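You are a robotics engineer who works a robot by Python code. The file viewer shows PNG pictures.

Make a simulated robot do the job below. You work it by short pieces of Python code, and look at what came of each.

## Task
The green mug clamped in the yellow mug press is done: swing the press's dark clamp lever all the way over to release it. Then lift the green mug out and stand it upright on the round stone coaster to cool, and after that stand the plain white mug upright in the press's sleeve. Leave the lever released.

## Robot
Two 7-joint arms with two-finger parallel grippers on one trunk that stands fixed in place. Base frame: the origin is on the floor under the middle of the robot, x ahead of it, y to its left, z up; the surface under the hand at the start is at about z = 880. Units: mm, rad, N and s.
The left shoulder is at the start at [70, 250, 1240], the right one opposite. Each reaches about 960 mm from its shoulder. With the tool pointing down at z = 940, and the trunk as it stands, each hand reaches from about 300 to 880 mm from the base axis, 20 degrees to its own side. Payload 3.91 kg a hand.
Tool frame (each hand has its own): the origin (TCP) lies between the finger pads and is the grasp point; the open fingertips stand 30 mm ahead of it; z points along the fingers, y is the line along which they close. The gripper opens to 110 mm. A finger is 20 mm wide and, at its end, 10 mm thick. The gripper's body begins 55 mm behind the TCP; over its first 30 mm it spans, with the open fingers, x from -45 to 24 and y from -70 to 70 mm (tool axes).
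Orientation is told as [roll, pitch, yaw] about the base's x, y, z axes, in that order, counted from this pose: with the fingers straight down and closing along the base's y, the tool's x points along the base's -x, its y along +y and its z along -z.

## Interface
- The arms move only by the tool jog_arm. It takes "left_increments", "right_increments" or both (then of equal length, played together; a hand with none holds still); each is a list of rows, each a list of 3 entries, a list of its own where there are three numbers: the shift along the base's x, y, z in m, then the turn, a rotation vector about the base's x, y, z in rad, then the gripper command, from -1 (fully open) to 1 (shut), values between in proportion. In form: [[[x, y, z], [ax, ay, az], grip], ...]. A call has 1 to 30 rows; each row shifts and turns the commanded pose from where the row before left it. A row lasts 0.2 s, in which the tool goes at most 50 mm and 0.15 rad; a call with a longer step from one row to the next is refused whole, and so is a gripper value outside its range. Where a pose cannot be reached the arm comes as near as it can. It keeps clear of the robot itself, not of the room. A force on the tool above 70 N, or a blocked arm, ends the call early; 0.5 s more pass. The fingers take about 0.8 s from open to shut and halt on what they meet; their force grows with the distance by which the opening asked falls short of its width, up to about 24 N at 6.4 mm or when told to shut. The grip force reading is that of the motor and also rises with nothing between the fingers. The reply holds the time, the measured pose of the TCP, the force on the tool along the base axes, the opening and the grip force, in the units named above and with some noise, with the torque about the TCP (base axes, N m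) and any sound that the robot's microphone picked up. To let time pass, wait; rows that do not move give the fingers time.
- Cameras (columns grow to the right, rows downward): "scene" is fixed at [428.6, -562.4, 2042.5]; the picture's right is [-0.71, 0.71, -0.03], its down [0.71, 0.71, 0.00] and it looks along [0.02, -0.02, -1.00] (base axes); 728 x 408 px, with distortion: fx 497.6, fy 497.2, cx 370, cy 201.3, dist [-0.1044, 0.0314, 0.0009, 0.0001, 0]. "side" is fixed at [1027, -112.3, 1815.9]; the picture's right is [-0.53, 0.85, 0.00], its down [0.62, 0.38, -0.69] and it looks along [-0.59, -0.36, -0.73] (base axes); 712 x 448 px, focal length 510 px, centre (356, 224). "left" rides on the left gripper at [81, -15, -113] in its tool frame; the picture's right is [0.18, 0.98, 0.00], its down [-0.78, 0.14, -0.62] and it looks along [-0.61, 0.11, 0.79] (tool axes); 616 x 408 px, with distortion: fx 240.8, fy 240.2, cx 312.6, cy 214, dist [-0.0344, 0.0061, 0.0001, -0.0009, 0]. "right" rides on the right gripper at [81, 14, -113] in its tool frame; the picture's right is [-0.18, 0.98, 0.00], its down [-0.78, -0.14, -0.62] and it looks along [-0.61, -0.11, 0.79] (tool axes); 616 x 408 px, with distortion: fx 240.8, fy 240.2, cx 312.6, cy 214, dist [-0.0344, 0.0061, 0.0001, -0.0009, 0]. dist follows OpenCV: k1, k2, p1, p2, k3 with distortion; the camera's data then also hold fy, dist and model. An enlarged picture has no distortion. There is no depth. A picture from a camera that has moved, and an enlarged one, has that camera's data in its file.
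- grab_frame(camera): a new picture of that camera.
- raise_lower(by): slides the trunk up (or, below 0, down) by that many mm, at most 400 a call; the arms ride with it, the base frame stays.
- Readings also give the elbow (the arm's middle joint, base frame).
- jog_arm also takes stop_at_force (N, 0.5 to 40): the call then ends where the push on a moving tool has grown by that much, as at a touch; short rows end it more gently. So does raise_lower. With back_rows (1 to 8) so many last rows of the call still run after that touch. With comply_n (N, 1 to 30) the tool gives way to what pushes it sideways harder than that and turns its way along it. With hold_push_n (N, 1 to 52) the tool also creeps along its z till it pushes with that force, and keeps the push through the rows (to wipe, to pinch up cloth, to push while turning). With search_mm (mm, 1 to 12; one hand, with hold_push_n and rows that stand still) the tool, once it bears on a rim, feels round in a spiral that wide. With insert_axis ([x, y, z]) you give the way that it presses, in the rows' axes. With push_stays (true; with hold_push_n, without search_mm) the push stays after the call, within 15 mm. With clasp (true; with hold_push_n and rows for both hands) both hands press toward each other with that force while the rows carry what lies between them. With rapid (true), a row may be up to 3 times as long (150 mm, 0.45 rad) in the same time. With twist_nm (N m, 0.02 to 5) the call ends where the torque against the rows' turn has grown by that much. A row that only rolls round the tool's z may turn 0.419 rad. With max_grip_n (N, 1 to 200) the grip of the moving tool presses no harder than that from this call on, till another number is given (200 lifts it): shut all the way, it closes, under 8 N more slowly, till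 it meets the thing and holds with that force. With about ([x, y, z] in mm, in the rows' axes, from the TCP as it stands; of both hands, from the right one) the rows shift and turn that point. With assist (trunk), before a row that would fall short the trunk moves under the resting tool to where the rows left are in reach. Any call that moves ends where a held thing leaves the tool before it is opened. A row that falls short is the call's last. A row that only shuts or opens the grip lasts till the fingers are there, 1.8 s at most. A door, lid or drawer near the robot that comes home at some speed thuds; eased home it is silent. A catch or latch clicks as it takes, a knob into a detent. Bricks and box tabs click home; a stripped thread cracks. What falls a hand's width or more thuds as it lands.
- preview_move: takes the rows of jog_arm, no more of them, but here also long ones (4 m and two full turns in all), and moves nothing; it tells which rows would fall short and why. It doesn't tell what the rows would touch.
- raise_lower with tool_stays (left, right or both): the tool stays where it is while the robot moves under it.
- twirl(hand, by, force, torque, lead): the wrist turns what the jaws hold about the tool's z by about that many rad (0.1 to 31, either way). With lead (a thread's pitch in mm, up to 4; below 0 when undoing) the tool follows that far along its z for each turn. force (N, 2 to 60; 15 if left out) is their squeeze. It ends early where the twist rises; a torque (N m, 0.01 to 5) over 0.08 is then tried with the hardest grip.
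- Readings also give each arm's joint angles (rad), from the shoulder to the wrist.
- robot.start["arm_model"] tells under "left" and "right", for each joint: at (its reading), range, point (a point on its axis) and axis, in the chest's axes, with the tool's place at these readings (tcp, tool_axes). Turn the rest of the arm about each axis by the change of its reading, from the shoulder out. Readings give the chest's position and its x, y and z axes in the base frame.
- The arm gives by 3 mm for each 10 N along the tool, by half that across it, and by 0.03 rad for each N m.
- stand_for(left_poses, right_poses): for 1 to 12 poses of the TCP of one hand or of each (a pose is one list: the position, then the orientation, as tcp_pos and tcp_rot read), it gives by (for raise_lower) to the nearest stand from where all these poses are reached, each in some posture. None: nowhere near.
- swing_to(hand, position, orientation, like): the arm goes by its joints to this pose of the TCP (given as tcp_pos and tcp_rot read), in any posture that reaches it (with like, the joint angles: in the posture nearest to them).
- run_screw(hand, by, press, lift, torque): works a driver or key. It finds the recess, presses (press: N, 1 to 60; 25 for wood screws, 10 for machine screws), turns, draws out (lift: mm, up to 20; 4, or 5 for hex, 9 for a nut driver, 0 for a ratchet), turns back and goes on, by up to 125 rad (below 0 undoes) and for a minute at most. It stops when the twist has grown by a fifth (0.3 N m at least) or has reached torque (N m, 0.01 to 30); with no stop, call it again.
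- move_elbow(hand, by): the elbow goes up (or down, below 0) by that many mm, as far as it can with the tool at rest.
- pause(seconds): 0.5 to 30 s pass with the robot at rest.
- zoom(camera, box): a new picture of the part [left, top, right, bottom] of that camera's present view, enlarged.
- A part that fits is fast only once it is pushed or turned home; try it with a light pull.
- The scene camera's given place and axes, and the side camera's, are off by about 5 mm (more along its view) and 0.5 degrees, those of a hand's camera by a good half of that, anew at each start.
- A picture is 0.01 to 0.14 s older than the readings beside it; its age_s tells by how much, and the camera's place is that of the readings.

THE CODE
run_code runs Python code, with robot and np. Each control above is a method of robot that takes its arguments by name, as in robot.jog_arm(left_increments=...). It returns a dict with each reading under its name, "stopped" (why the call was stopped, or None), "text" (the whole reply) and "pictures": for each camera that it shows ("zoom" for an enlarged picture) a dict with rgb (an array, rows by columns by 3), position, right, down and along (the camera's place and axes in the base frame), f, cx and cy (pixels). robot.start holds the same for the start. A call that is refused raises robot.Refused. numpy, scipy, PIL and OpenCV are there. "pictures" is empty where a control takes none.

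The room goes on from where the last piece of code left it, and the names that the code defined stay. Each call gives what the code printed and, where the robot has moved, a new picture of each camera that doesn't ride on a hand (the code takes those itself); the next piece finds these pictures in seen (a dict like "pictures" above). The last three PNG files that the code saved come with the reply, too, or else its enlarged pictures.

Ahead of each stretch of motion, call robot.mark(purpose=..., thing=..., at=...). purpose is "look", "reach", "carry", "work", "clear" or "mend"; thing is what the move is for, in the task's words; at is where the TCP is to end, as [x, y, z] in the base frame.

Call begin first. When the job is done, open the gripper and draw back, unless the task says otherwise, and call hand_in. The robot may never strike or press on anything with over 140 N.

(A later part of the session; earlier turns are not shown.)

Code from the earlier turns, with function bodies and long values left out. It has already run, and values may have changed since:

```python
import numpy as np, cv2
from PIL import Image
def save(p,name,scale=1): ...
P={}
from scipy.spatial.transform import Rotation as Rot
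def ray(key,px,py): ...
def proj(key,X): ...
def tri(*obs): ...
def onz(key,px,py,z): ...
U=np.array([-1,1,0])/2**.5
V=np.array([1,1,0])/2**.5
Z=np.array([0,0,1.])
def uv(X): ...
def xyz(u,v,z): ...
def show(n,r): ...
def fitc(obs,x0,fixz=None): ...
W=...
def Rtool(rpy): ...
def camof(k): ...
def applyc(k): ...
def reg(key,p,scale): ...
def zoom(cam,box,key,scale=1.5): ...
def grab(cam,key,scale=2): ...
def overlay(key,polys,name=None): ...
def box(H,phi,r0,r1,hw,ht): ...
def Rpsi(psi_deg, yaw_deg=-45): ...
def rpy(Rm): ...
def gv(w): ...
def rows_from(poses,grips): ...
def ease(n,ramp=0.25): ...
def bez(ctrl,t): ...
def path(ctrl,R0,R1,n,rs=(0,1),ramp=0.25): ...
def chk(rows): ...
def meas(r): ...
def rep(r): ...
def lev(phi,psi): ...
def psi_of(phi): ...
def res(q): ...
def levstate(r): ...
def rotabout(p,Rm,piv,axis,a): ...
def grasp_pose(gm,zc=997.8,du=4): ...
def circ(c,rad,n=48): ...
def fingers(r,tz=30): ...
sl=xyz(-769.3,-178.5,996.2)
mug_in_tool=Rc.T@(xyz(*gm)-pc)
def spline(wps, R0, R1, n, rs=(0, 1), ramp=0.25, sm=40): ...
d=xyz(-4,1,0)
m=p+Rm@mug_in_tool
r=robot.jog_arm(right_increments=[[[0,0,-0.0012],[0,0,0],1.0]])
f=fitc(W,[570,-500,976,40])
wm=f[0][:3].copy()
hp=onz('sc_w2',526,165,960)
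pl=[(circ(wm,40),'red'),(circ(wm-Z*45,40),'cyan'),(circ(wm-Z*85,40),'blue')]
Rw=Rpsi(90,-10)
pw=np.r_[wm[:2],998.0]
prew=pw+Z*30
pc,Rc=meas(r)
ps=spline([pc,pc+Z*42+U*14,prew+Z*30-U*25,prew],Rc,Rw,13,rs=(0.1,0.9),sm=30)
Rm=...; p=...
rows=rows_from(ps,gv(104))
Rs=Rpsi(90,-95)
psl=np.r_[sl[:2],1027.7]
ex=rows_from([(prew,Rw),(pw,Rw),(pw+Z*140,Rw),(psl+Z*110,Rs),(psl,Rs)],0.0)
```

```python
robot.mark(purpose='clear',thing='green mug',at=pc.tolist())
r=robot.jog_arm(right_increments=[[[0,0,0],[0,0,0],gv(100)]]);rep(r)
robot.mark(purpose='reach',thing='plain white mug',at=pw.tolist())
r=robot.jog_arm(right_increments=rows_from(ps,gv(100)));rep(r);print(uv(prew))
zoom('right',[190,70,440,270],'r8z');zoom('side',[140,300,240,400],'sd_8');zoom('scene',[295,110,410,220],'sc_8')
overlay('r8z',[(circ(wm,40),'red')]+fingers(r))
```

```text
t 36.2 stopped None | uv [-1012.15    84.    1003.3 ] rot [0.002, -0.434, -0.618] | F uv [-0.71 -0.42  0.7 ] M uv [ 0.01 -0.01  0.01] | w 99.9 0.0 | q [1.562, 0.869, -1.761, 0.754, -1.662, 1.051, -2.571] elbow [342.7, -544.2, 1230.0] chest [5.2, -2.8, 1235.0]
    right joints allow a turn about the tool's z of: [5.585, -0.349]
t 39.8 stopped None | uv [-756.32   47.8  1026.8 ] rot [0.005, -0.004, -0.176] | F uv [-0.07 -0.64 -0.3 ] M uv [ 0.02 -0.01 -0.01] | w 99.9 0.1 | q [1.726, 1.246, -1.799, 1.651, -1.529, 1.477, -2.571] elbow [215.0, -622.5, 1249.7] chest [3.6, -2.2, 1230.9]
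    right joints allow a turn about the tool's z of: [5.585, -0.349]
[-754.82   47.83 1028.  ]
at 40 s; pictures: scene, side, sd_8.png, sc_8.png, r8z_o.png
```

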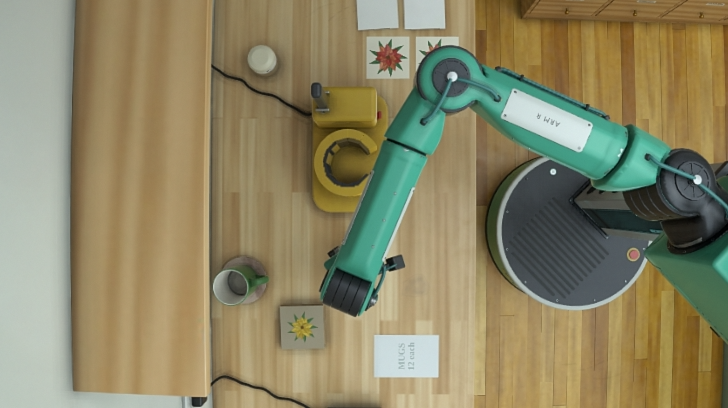

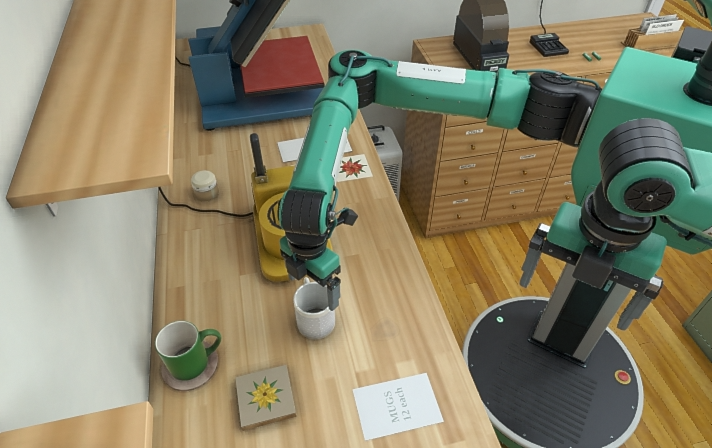

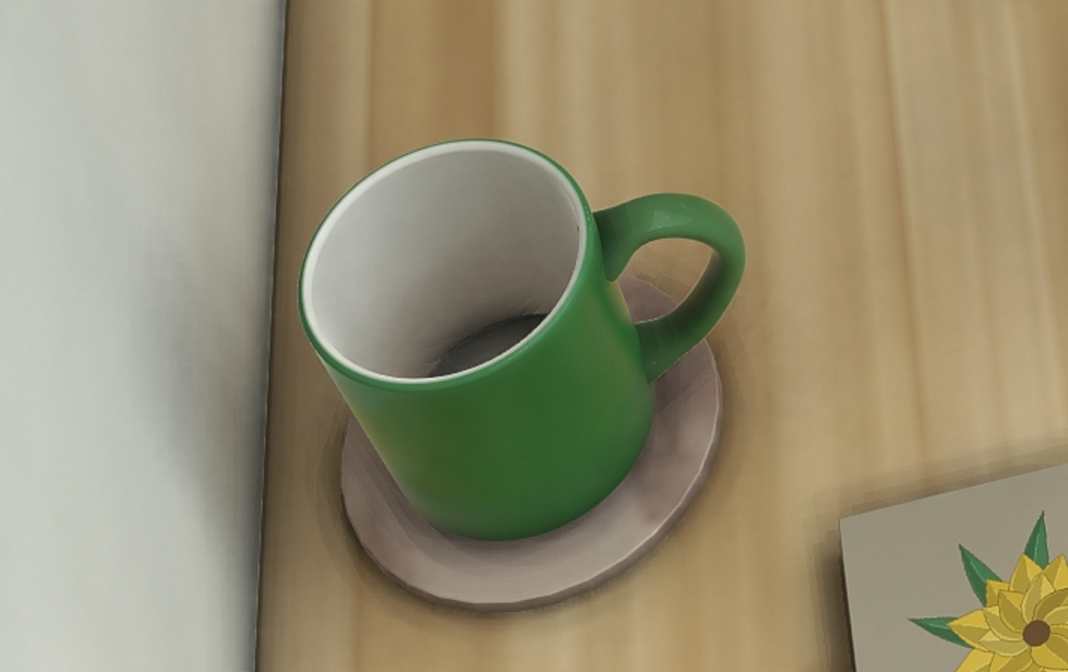

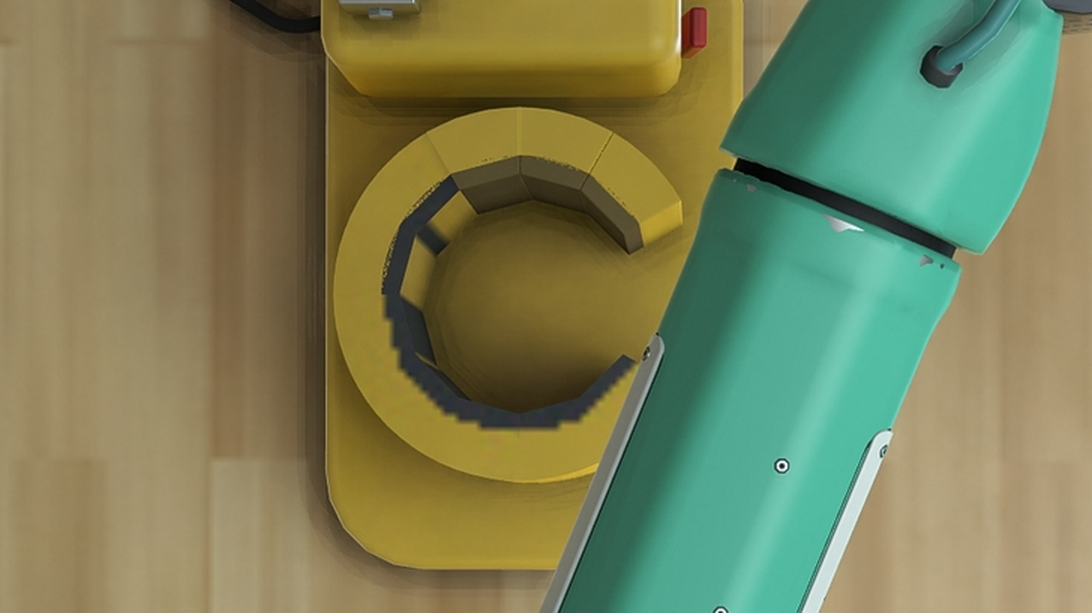

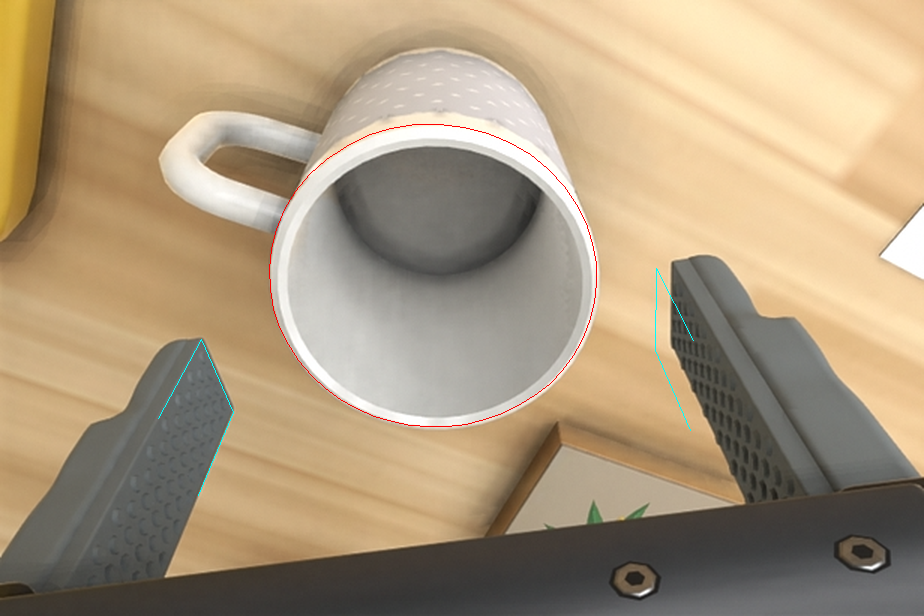

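```python
f=fitc({'sc_8':[(520,174),(580,190),(459,191),(416,234),(399,294),(459,397),(520,413),(579,397),(624,355)]},[420,-670,996,45],fixz=996.2)
sl=np.r_[f[0][:2],996.2];print(uv(sl),f[0][3],f[1])
top=onz('sc_8',520,174,996.2)
for z in (905,910,915): print(z,proj('sc_8',np.r_[top[:2],z]))
f=fitc({'r8z':[(271,277),(432,126),(597,277),(433,430),(318,168),(549,168),(318,385),(549,385)]},[570,-500,976,40],fixz=975.5);print(uv(np.r_[f[0][:2],975.5]),f[0][3])
wm2=np.r_[(f[0][:2]+wm[:2])/2,975.5]
pw=np.r_[wm2[:2],997.8]
pc,Rc=meas(r)
ps=path([pc,pw],Rc,Rw,5,ramp=0.3)
r=robot.jog_arm(right_increments=rows_from(ps,[gv(w) for w in(100,100,98,94,92)]));rep(r);print(uv(pw))
```

```text
[-768.88 -179.67  996.2 ] 44.885255730652254 0.2301243379065022
905 [[534.15 202.48]]
910 [[533.42 201.04]]
915 [[532.69 199.58]]
[-755.26   48.15  975.5 ] 40.18439295841431
t 41.7 stopped None | uv [-754.41   48.01  998.  ] rot [-0.003, 0.002, -0.173] | F uv [-0.99  1.13 -0.6 ] M uv [ 0.02 -0.01  0.03] | w 92.0 0.0 | q [1.677, 1.237, -1.812, 1.646, -1.552, 1.429, -2.564] elbow [218.5, -620.7, 1244.3] chest [3.6, -2.2, 1230.9]
    right joints allow a turn about the tool's z of: [5.585, -0.349]
[-755.04   47.99  997.8 ]
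at 42 s; pictures: scene, side
```

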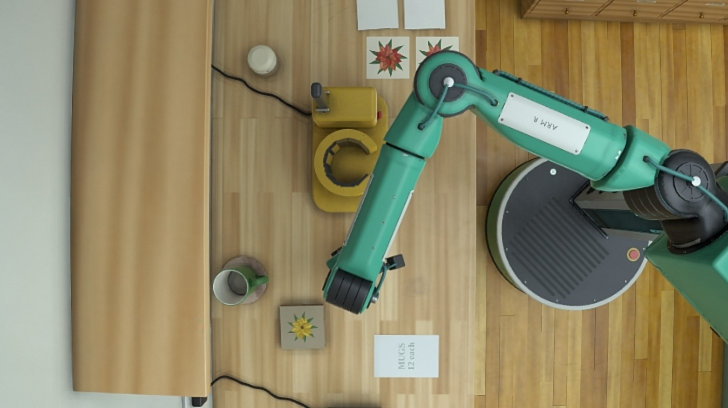

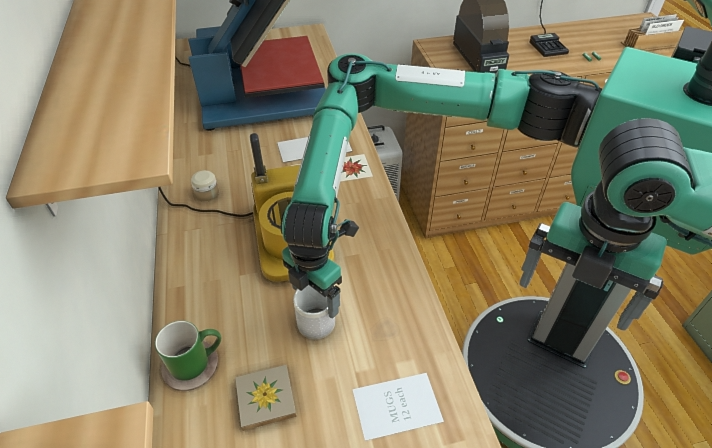

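```python
r=robot.jog_arm(right_increments=[[[0,0,0],[0,0,0],1.0]]);rep(r);r9=r
zoom('right',[190,90,440,290],'r9z');zoom('side',[275,255,355,345],'sd_9')
overlay('r9z',[(circ(wm2,40),'red')]+fingers(r))
```

```text
t 42.6 stopped None | uv [-754.13   49.29  997.8 ] rot [-0.005, -0.004, -0.173] | F uv [ 0.21  0.64 -0.4 ] M uv [ 0.01 -0.03 -0.02] | w 79.0 24.0 | q [1.677, 1.239, -1.81, 1.653, -1.557, 1.426, -2.559] elbow [217.8, -624.3, 1243.2] chest [3.7, -2.3, 1230.9]
    right joints allow a turn about the tool's z of: [5.585, -0.349]
at 43 s; pictures: scene, side, r9z.png, sd_9.png, r9z_o.png
```

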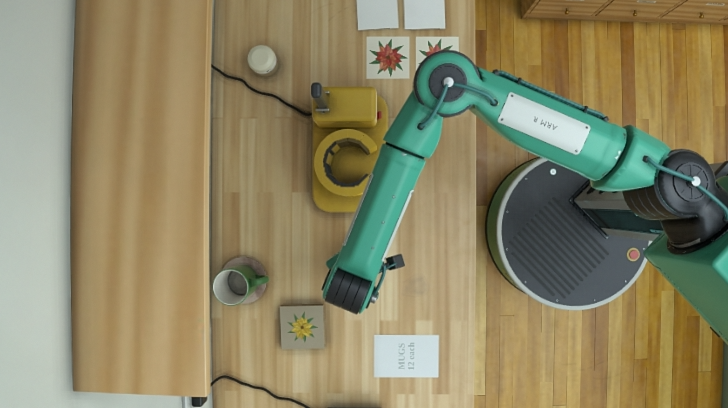

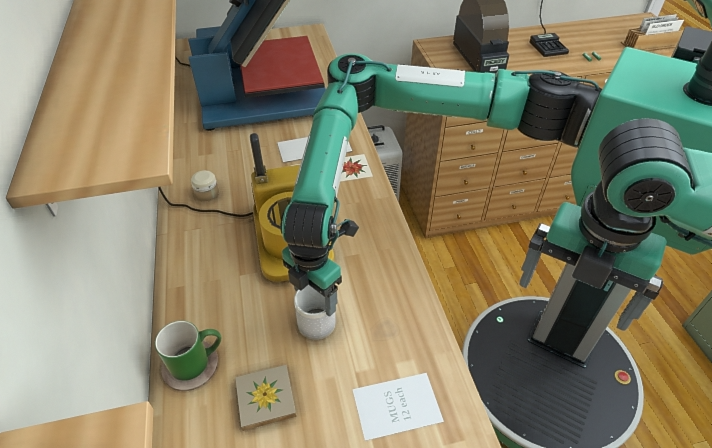

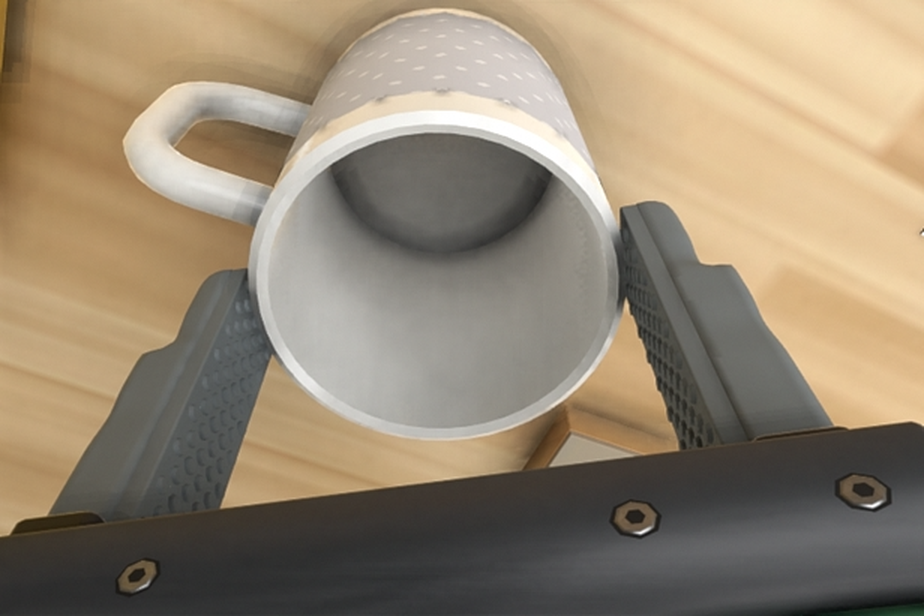

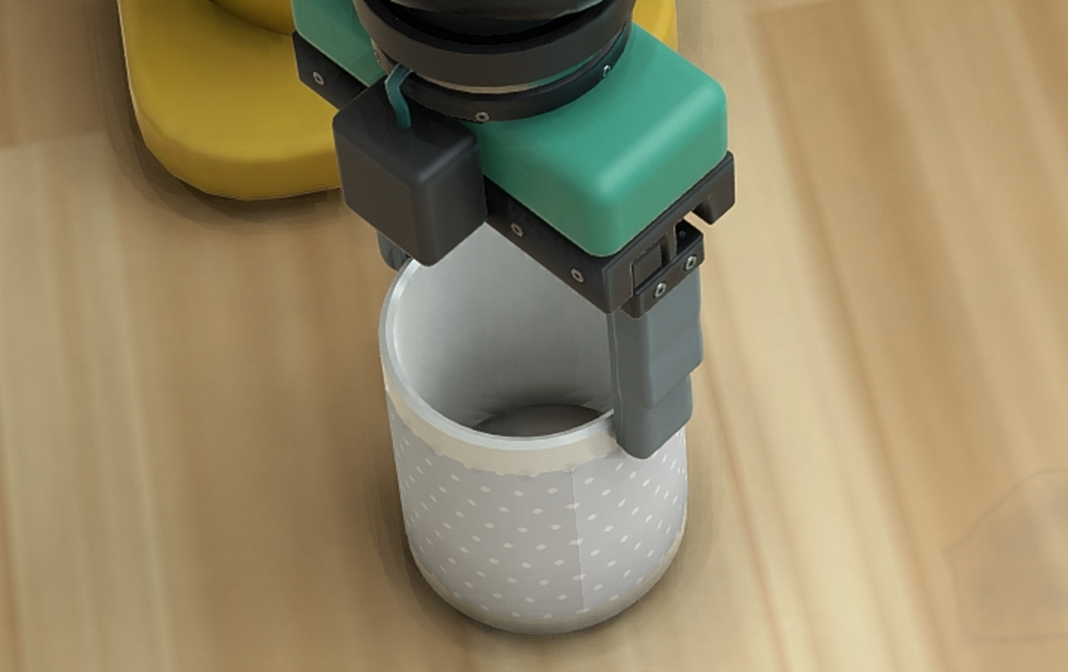

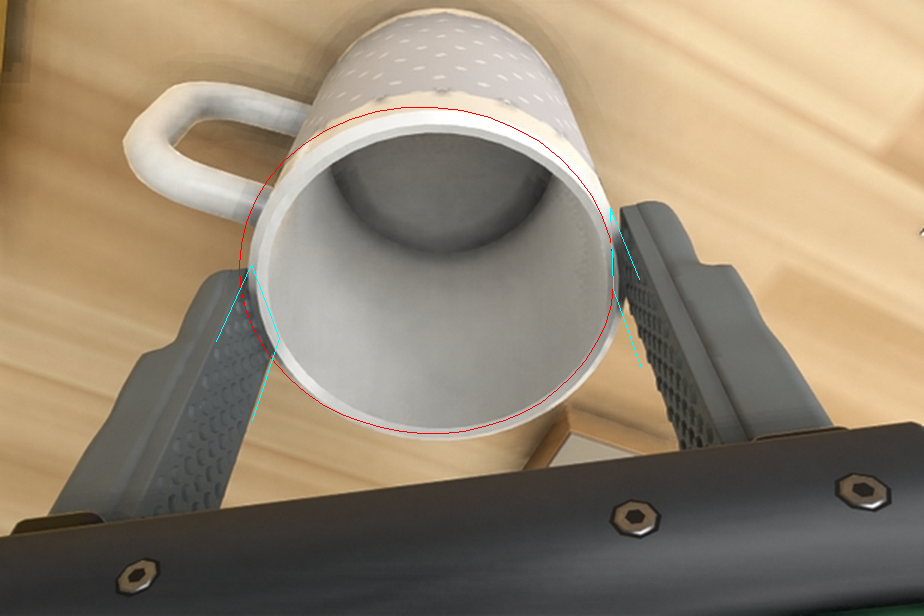

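```python
pc,Rc=meas(r)
f=fitc({'r9z':[(248,277),(435,111),(624,277),(436,440),(301,160),(571,160),(303,392),(569,392)]},[570,-500,976,40],fixz=975.5)
wt=Rc.T@(np.r_[f[0][:2],975.5]-pc);print('mug in tool',wt,f[0][3])
wt[1]=0.5*wt[1]
Rs=Rot.from_euler('z',-94.5,degrees=True).as_matrix()@Rc
psl=np.r_[sl[:2],975.5+30]-Rs@wt
hov=psl+Z*100
robot.mark(purpose='carry',thing='plain white mug',at=psl.tolist())
dirh=(hov-pc)*[1,1,0];dirh/=np.linalg.norm(dirh)
ps=spline([pc,pc+Z*70,pc+Z*142+dirh*60,hov+Z*10-dirh*30,hov],Rc,Rs,24,rs=(0.08,0.92),sm=24)
for p,Rm in ps: print(uv(p+Rm@wt-Z*95),uv(p+Rm@(wt+Rc.T@np.array([76*np.cos(np.radians(-130.5)),76*np.sin(np.radians(-130.5)),-75]))))
rows=rows_from(ps,1.0);print(chk(rows))
pv=robot.preview_move(right_increments=rows+[[[0,0,-0.1],[0,0,0],1.0]])['text'];print(pv)
if pv.startswith('every row'):
    r=robot.jog_arm(right_increments=rows[:4]);rep(r)
    zoom('right',[190,90,440,290],'r10z')
    a=P['r9z']['rgb'].astype(float);b=P['r10z']['rgb'].astype(float)
    Image.fromarray(((a+b)/2).astype('uint8')).resize((924,616)).save('blend.png')
```

```text
mug in tool [-1.59  0.1  22.31] 40.55064174098191
[-755.54   50.2   880.5 ] [-761.5   -25.56  900.5 ]
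[-755.54   50.2   882.03] [-761.5   -25.56  902.03]
[-755.54   50.2   886.61] [-761.5   -25.56  906.61]
[-755.54   50.2   894.25] [-761.5   -25.56  914.25]
[-755.54   50.2   904.94] [-761.5   -25.56  924.94]
[-755.6    50.1   918.69] [-756.24  -25.9   938.69]
[-755.68   49.89  935.49] [-748.72  -25.79  955.49]
[-755.97   45.95  953.26] [-740.82  -28.53  973.26]
[-756.68   35.01  968.04] [-733.51  -37.37  988.04]
[-757.42   23.12  982.12] [-726.51  -46.31 1002.12]
[-758.14   11.22  996.2 ] [-719.85  -54.43 1016.2 ]
[-758.85   -0.71 1010.25] [-713.64  -61.8  1030.25]
[-759.7   -15.46 1020.88] [-708.11  -71.27 1040.88]
[-760.76  -33.81 1022.17] [-703.4   -83.67 1042.17]
[-761.81  -52.28 1021.91] [-699.37  -95.6  1041.91]
[-762.84  -70.73 1021.64] [-696.05 -106.99 1041.64]
[-763.85  -89.17 1021.37] [-693.51 -117.95 1041.37]
[-764.85 -107.6  1021.11] [-691.8  -128.55 1041.11]
[-765.84 -126.02 1020.84] [-690.93 -138.89 1040.84]
[-766.73 -142.87 1020.26] [-690.91 -148.2  1040.26]
[-767.45 -156.44 1017.93] [-691.45 -156.44 1037.93]
[-768.08 -166.65 1014.84] [-692.08 -166.65 1034.84]
[-768.52 -173.89 1012.43] [-692.52 -173.89 1032.43]
[-768.79 -178.23 1010.98] [-692.79 -178.23 1030.98]
[-768.88 -179.67 1010.5 ] [-692.88 -179.67 1030.5 ]
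(24, np.float64(18.3), np.float64(0.109))
every row is in reach
t 43.8 stopped None | uv [-754.06   49.07 1022.9 ] rot [-0.004, 0.0, -0.173] | F uv [-0.42  0.71 -3.3 ] M uv [-0.01 -0.04  0.02] | w 79.0 24.3 | q [1.707, 1.244, -1.784, 1.655, -1.541, 1.482, -2.562] elbow [218.7, -623.9, 1247.4] chest [3.8, -2.3, 1230.9]
    right joints allow a turn about the tool's z of: [5.585, -0.349]
at 44 s; pictures: scene, side, r10z.png, blend.png
```

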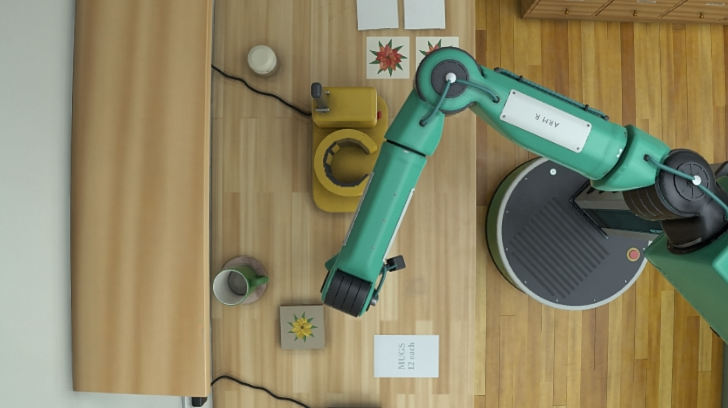

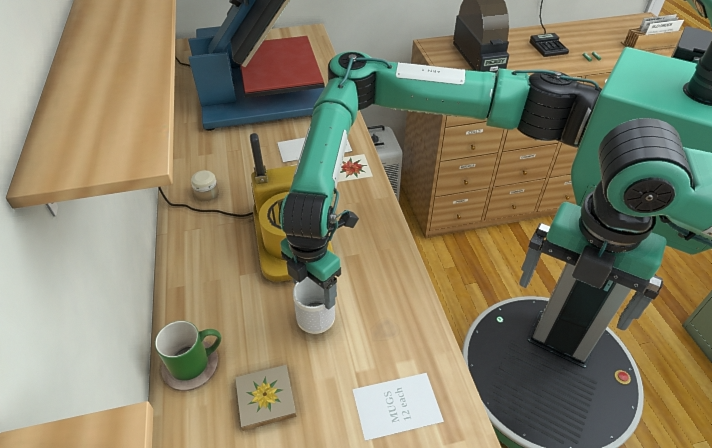

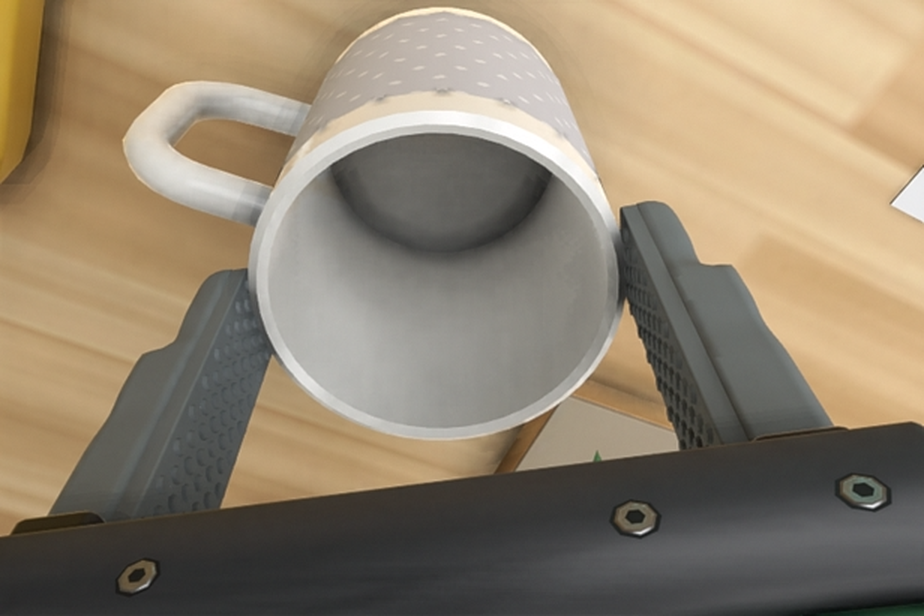

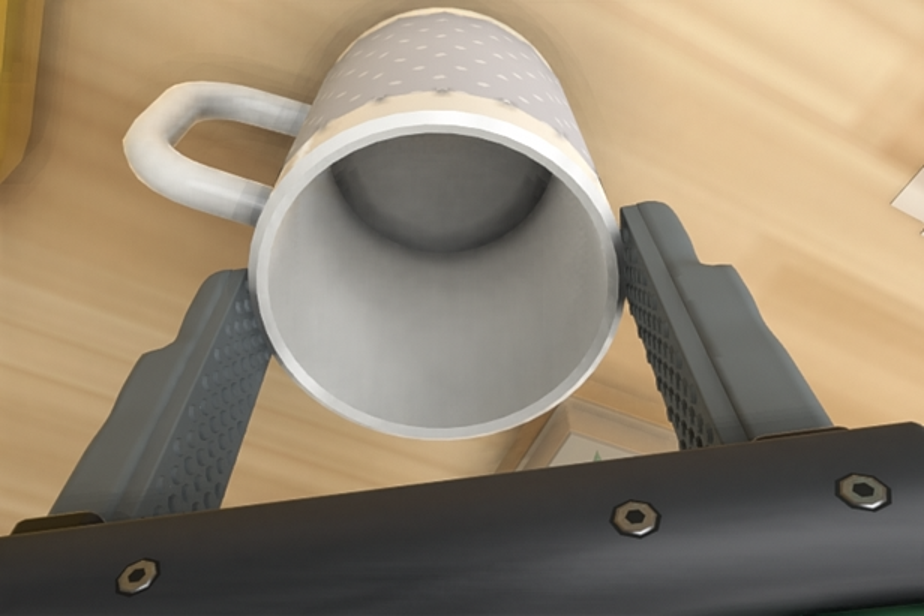

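```python
r=robot.jog_arm(right_increments=rows[4:]);rep(r)
p,Rm=meas(r);m=p+Rm@wt;ax_=Rm@Rc.T@Z;print(uv(m),uv(m-95*ax_),uv(sl))
zoom('right',[170,30,450,290],'r11z');zoom('side',[235,150,345,260],'sd_11');zoom('scene',[295,110,410,220],'sc_11')
pl=[(circ(m,40),'red'),(circ(m-85*ax_,40),'red'),(circ(sl,44.9,12),'cyan'),(circ(sl,70),'blue')]
overlay('r11z',pl);overlay('sd_11',pl);overlay('sc_11',pl)
```

```text
t 48.3 stopped None | uv [-768.7  -178.97 1127.5 ] rot [-0.005, 0.003, -1.82] | F uv [-0.57  0.14 -2.5 ] M uv [-0.03  0.03  0.01] | w 78.9 23.7 | q [1.82, 1.663, -1.587, 1.67, -1.571, 1.806, -1.312] elbow [52.2, -649.6, 1235.1] chest [5.4, -3.2, 1240.7]
    right joints allow a turn about the tool's z of: [4.189, -1.571]
[-769.42 -180.31 1105.19] [-769.08 -179.74 1010.19] [-768.88 -179.67  996.2 ]
at 48 s; pictures: scene, side, r11z_o.png, sd_11_o.png, sc_11_o.png
```

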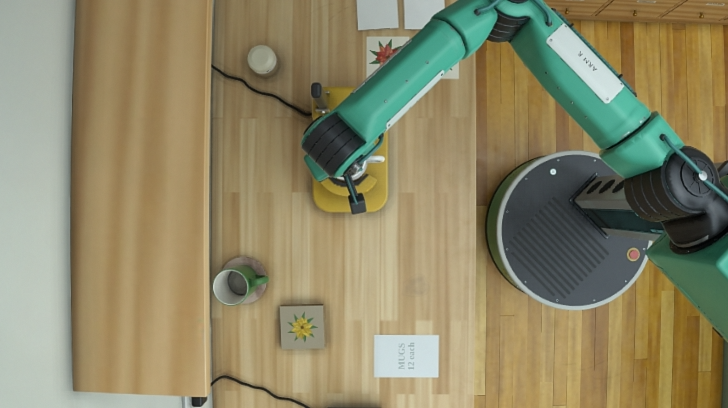

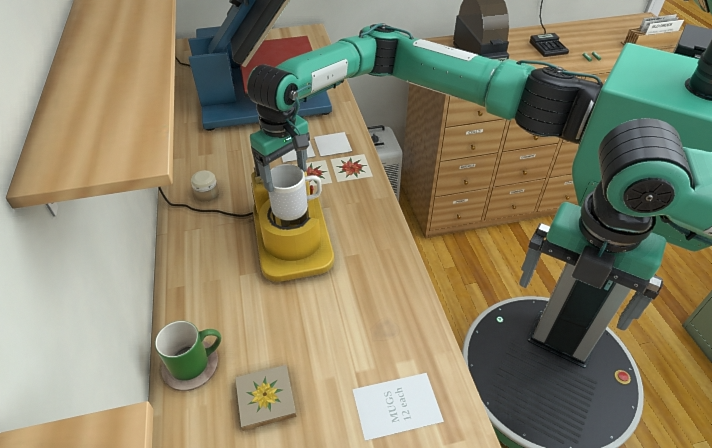

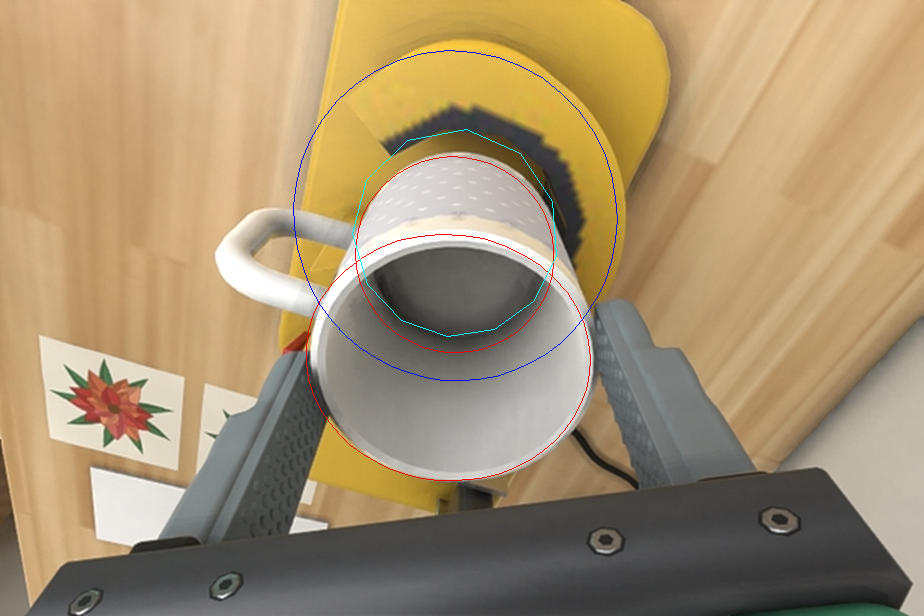

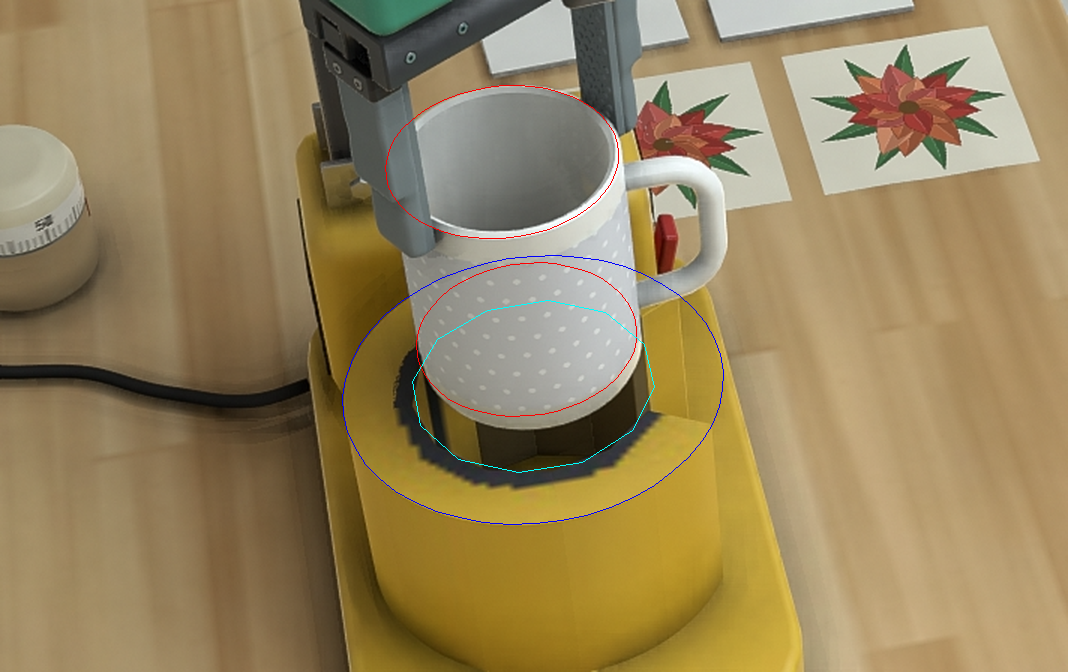

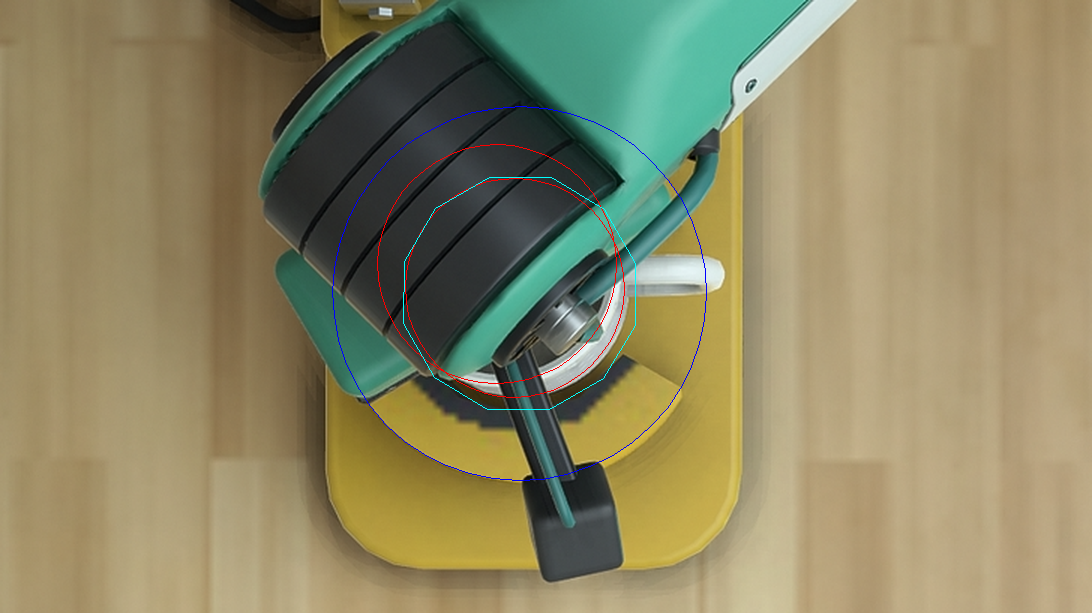

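```python
zoom('right',[230,35,400,160],'r11b');zoom('side',[258,185,325,245],'sd_11b')
def poly(c,rad): return [np.array(c)+rad*(np.cos(a)*U+np.sin(a)*V) for a in np.radians(np.arange(30,331,30))]
pl=[(circ(m-85*ax_,40),'red'),(poly(sl,44.9),'cyan'),(circ(sl,70),'blue'),([xyz(-708.26,-144.84,996.07)],'lime')]
overlay('r11b',pl);overlay('sd_11b',pl)
```

```text
at 48 s; pictures: sd_11b.png, r11b_o.png, sd_11b_o.png
```

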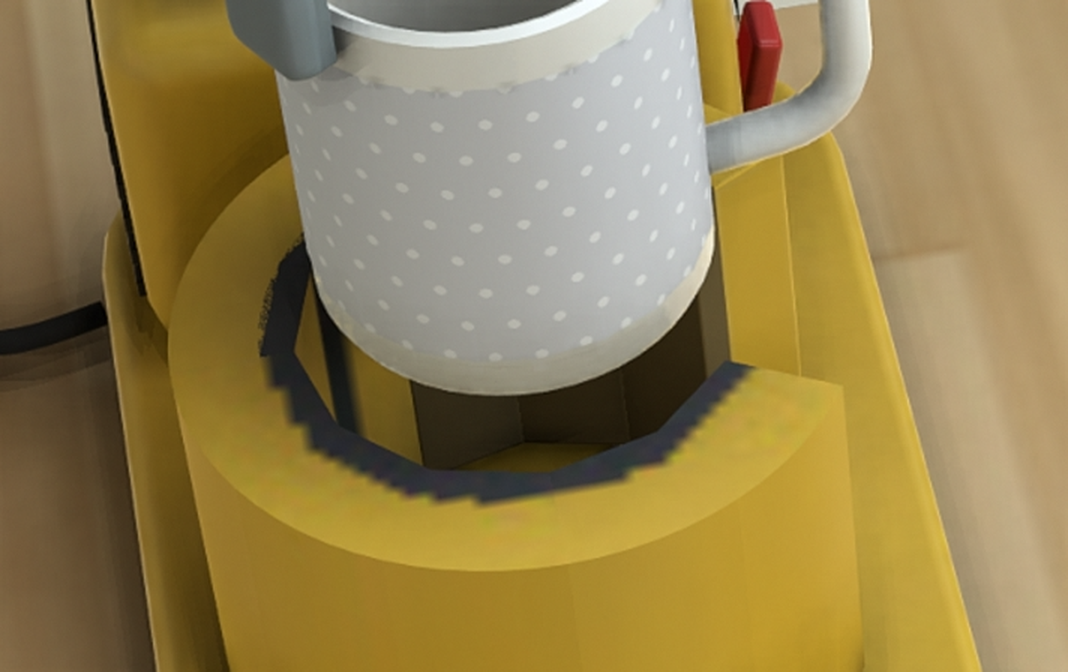

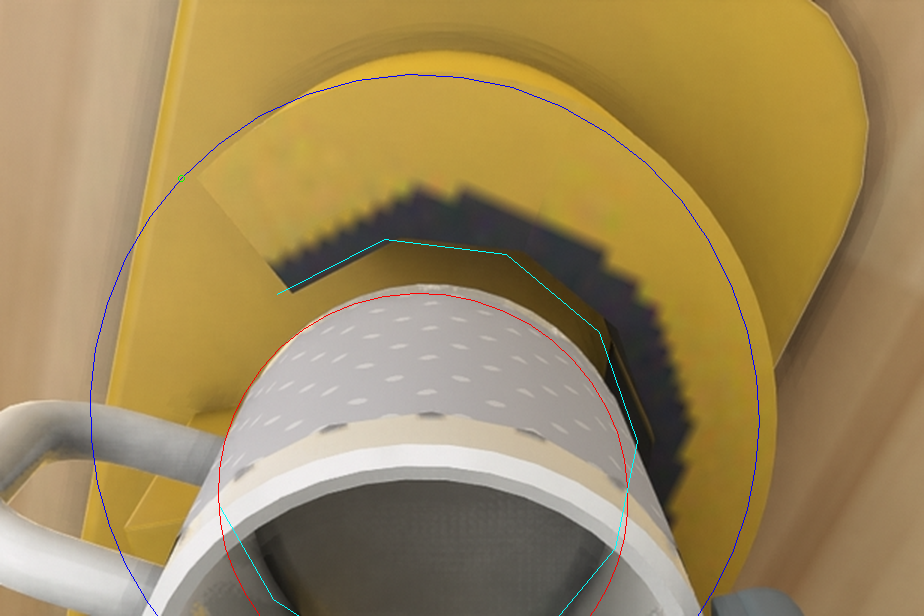

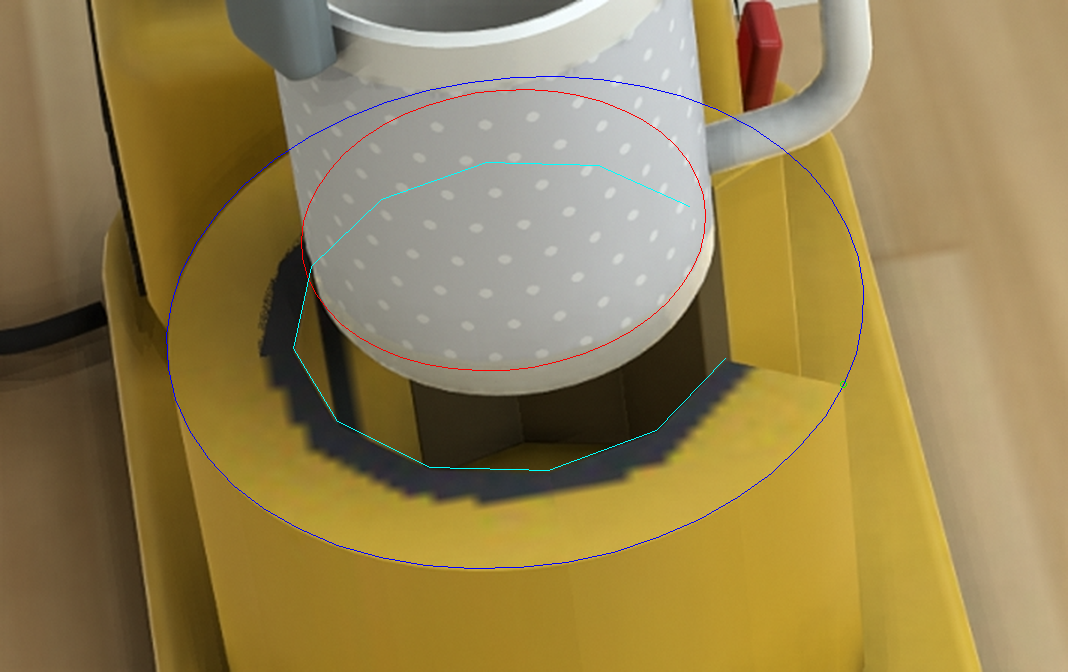

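```python
d=xyz(-1.3,0.2,0)
dz=[4,4,4,4]+[5]*15+[3,2,2,1.5,1.5,1]
rows=[[(((d/2 if i<2 else 0*d)-Z*z)/1000).tolist(),[0,0,0],1.0] for i,z in enumerate(dz)];print(sum(dz))
r=robot.jog_arm(right_increments=rows,stop_at_force=4);rep(r)
zoom('right',[170,60,450,290],'r12z');zoom('side',[240,170,345,265],'sd_12')
```

```text
102.0
t 54.0 stopped stopped in row 25 (right hand): the force on the tool changed by as much as was asked; the commanded pose now lies on the row's line, as far along as the tool got | uv [-769.54 -177.55 1027.6 ] rot [-0.002, 0.002, -1.821] | F uv [-0.64  0.92 -2.  ] M uv [-0.11 -0.1  -0.01] | w 78.9 24.0 | q [1.667, 1.686, -1.696, 1.691, -1.585, 1.541, -1.314] elbow [43.3, -648.1, 1230.9] chest [3.8, -3.3, 1236.6]
    right joints allow a turn about the tool's z of: [4.189, -1.571]
    stopped in row 25 (right hand): the force on the tool changed by as much as was asked; the commanded pose now lies on the row's line, as far along as the tool got
at 54 s; pictures: scene, side, r12z.png, sd_12.png
```

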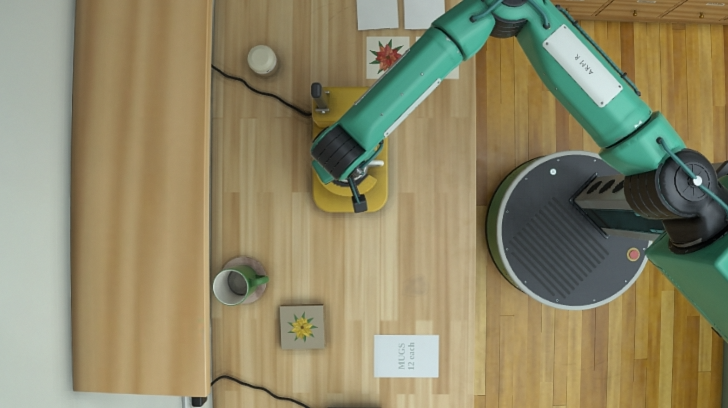

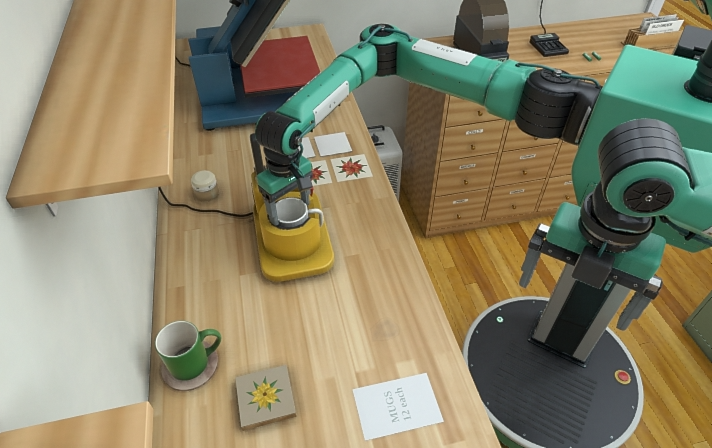

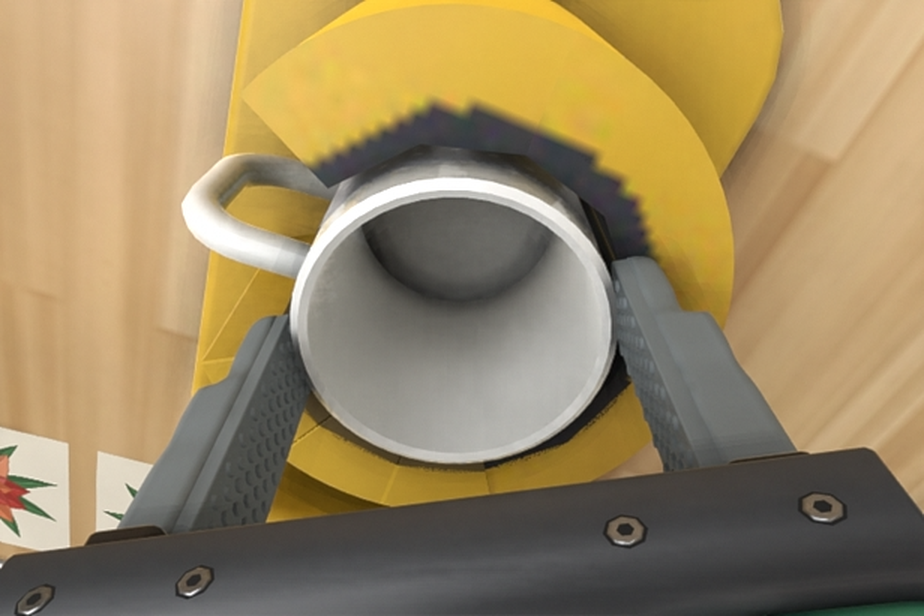

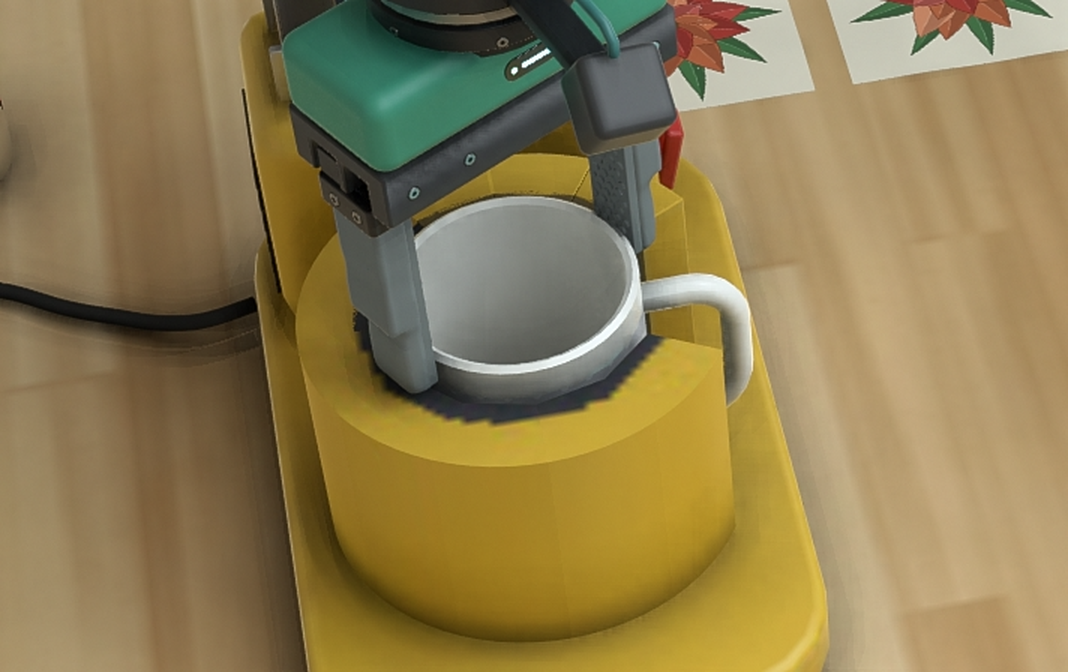

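```python
pc,Rc=meas(r)
end=pc+Z*130+U*130+V*30
robot.mark(purpose='clear',thing='plain white mug',at=end.tolist())
ps=spline([pc,pc+Z*60,end],Rc,Rc,9,sm=28)
rows=[[[0,0,0],[0,0,0],gv(94)]]+rows_from(ps,[gv(94),gv(102)]+[-1.0]*7)
pv=robot.preview_move(right_increments=rows)['text'];print(pv,chk(rows))
if pv.startswith('every row'):
    r=robot.jog_arm(right_increments=rows);rep(r)
    zoom('side',[215,120,375,290],'sd_13');zoom('scene',[280,70,420,220],'sc_13');zoom('scene',[195,235,295,325],'sc_14')
```

```text
every row is in reach (10, np.float64(30.6), np.float64(0.0))
t 56.6 stopped None | uv [-639.72 -149.84 1157.5 ] rot [-0.004, 0.003, -1.821] | F uv [ 0.28 -0.28 -0.2 ] M uv [ 0.04 -0.02 -0.02] | w 110.0 0.0 | q [1.768, 1.78, -1.395, 2.077, -1.421, 1.911, -1.002] elbow [7.5, -644.9, 1223.6] chest [4.5, -2.9, 1233.4]
    right joints allow a turn about the tool's z of: [4.014, -1.92]
at 57 s; pictures: scene, side, sd_13.png, sc_13.png, sc_14.png
```

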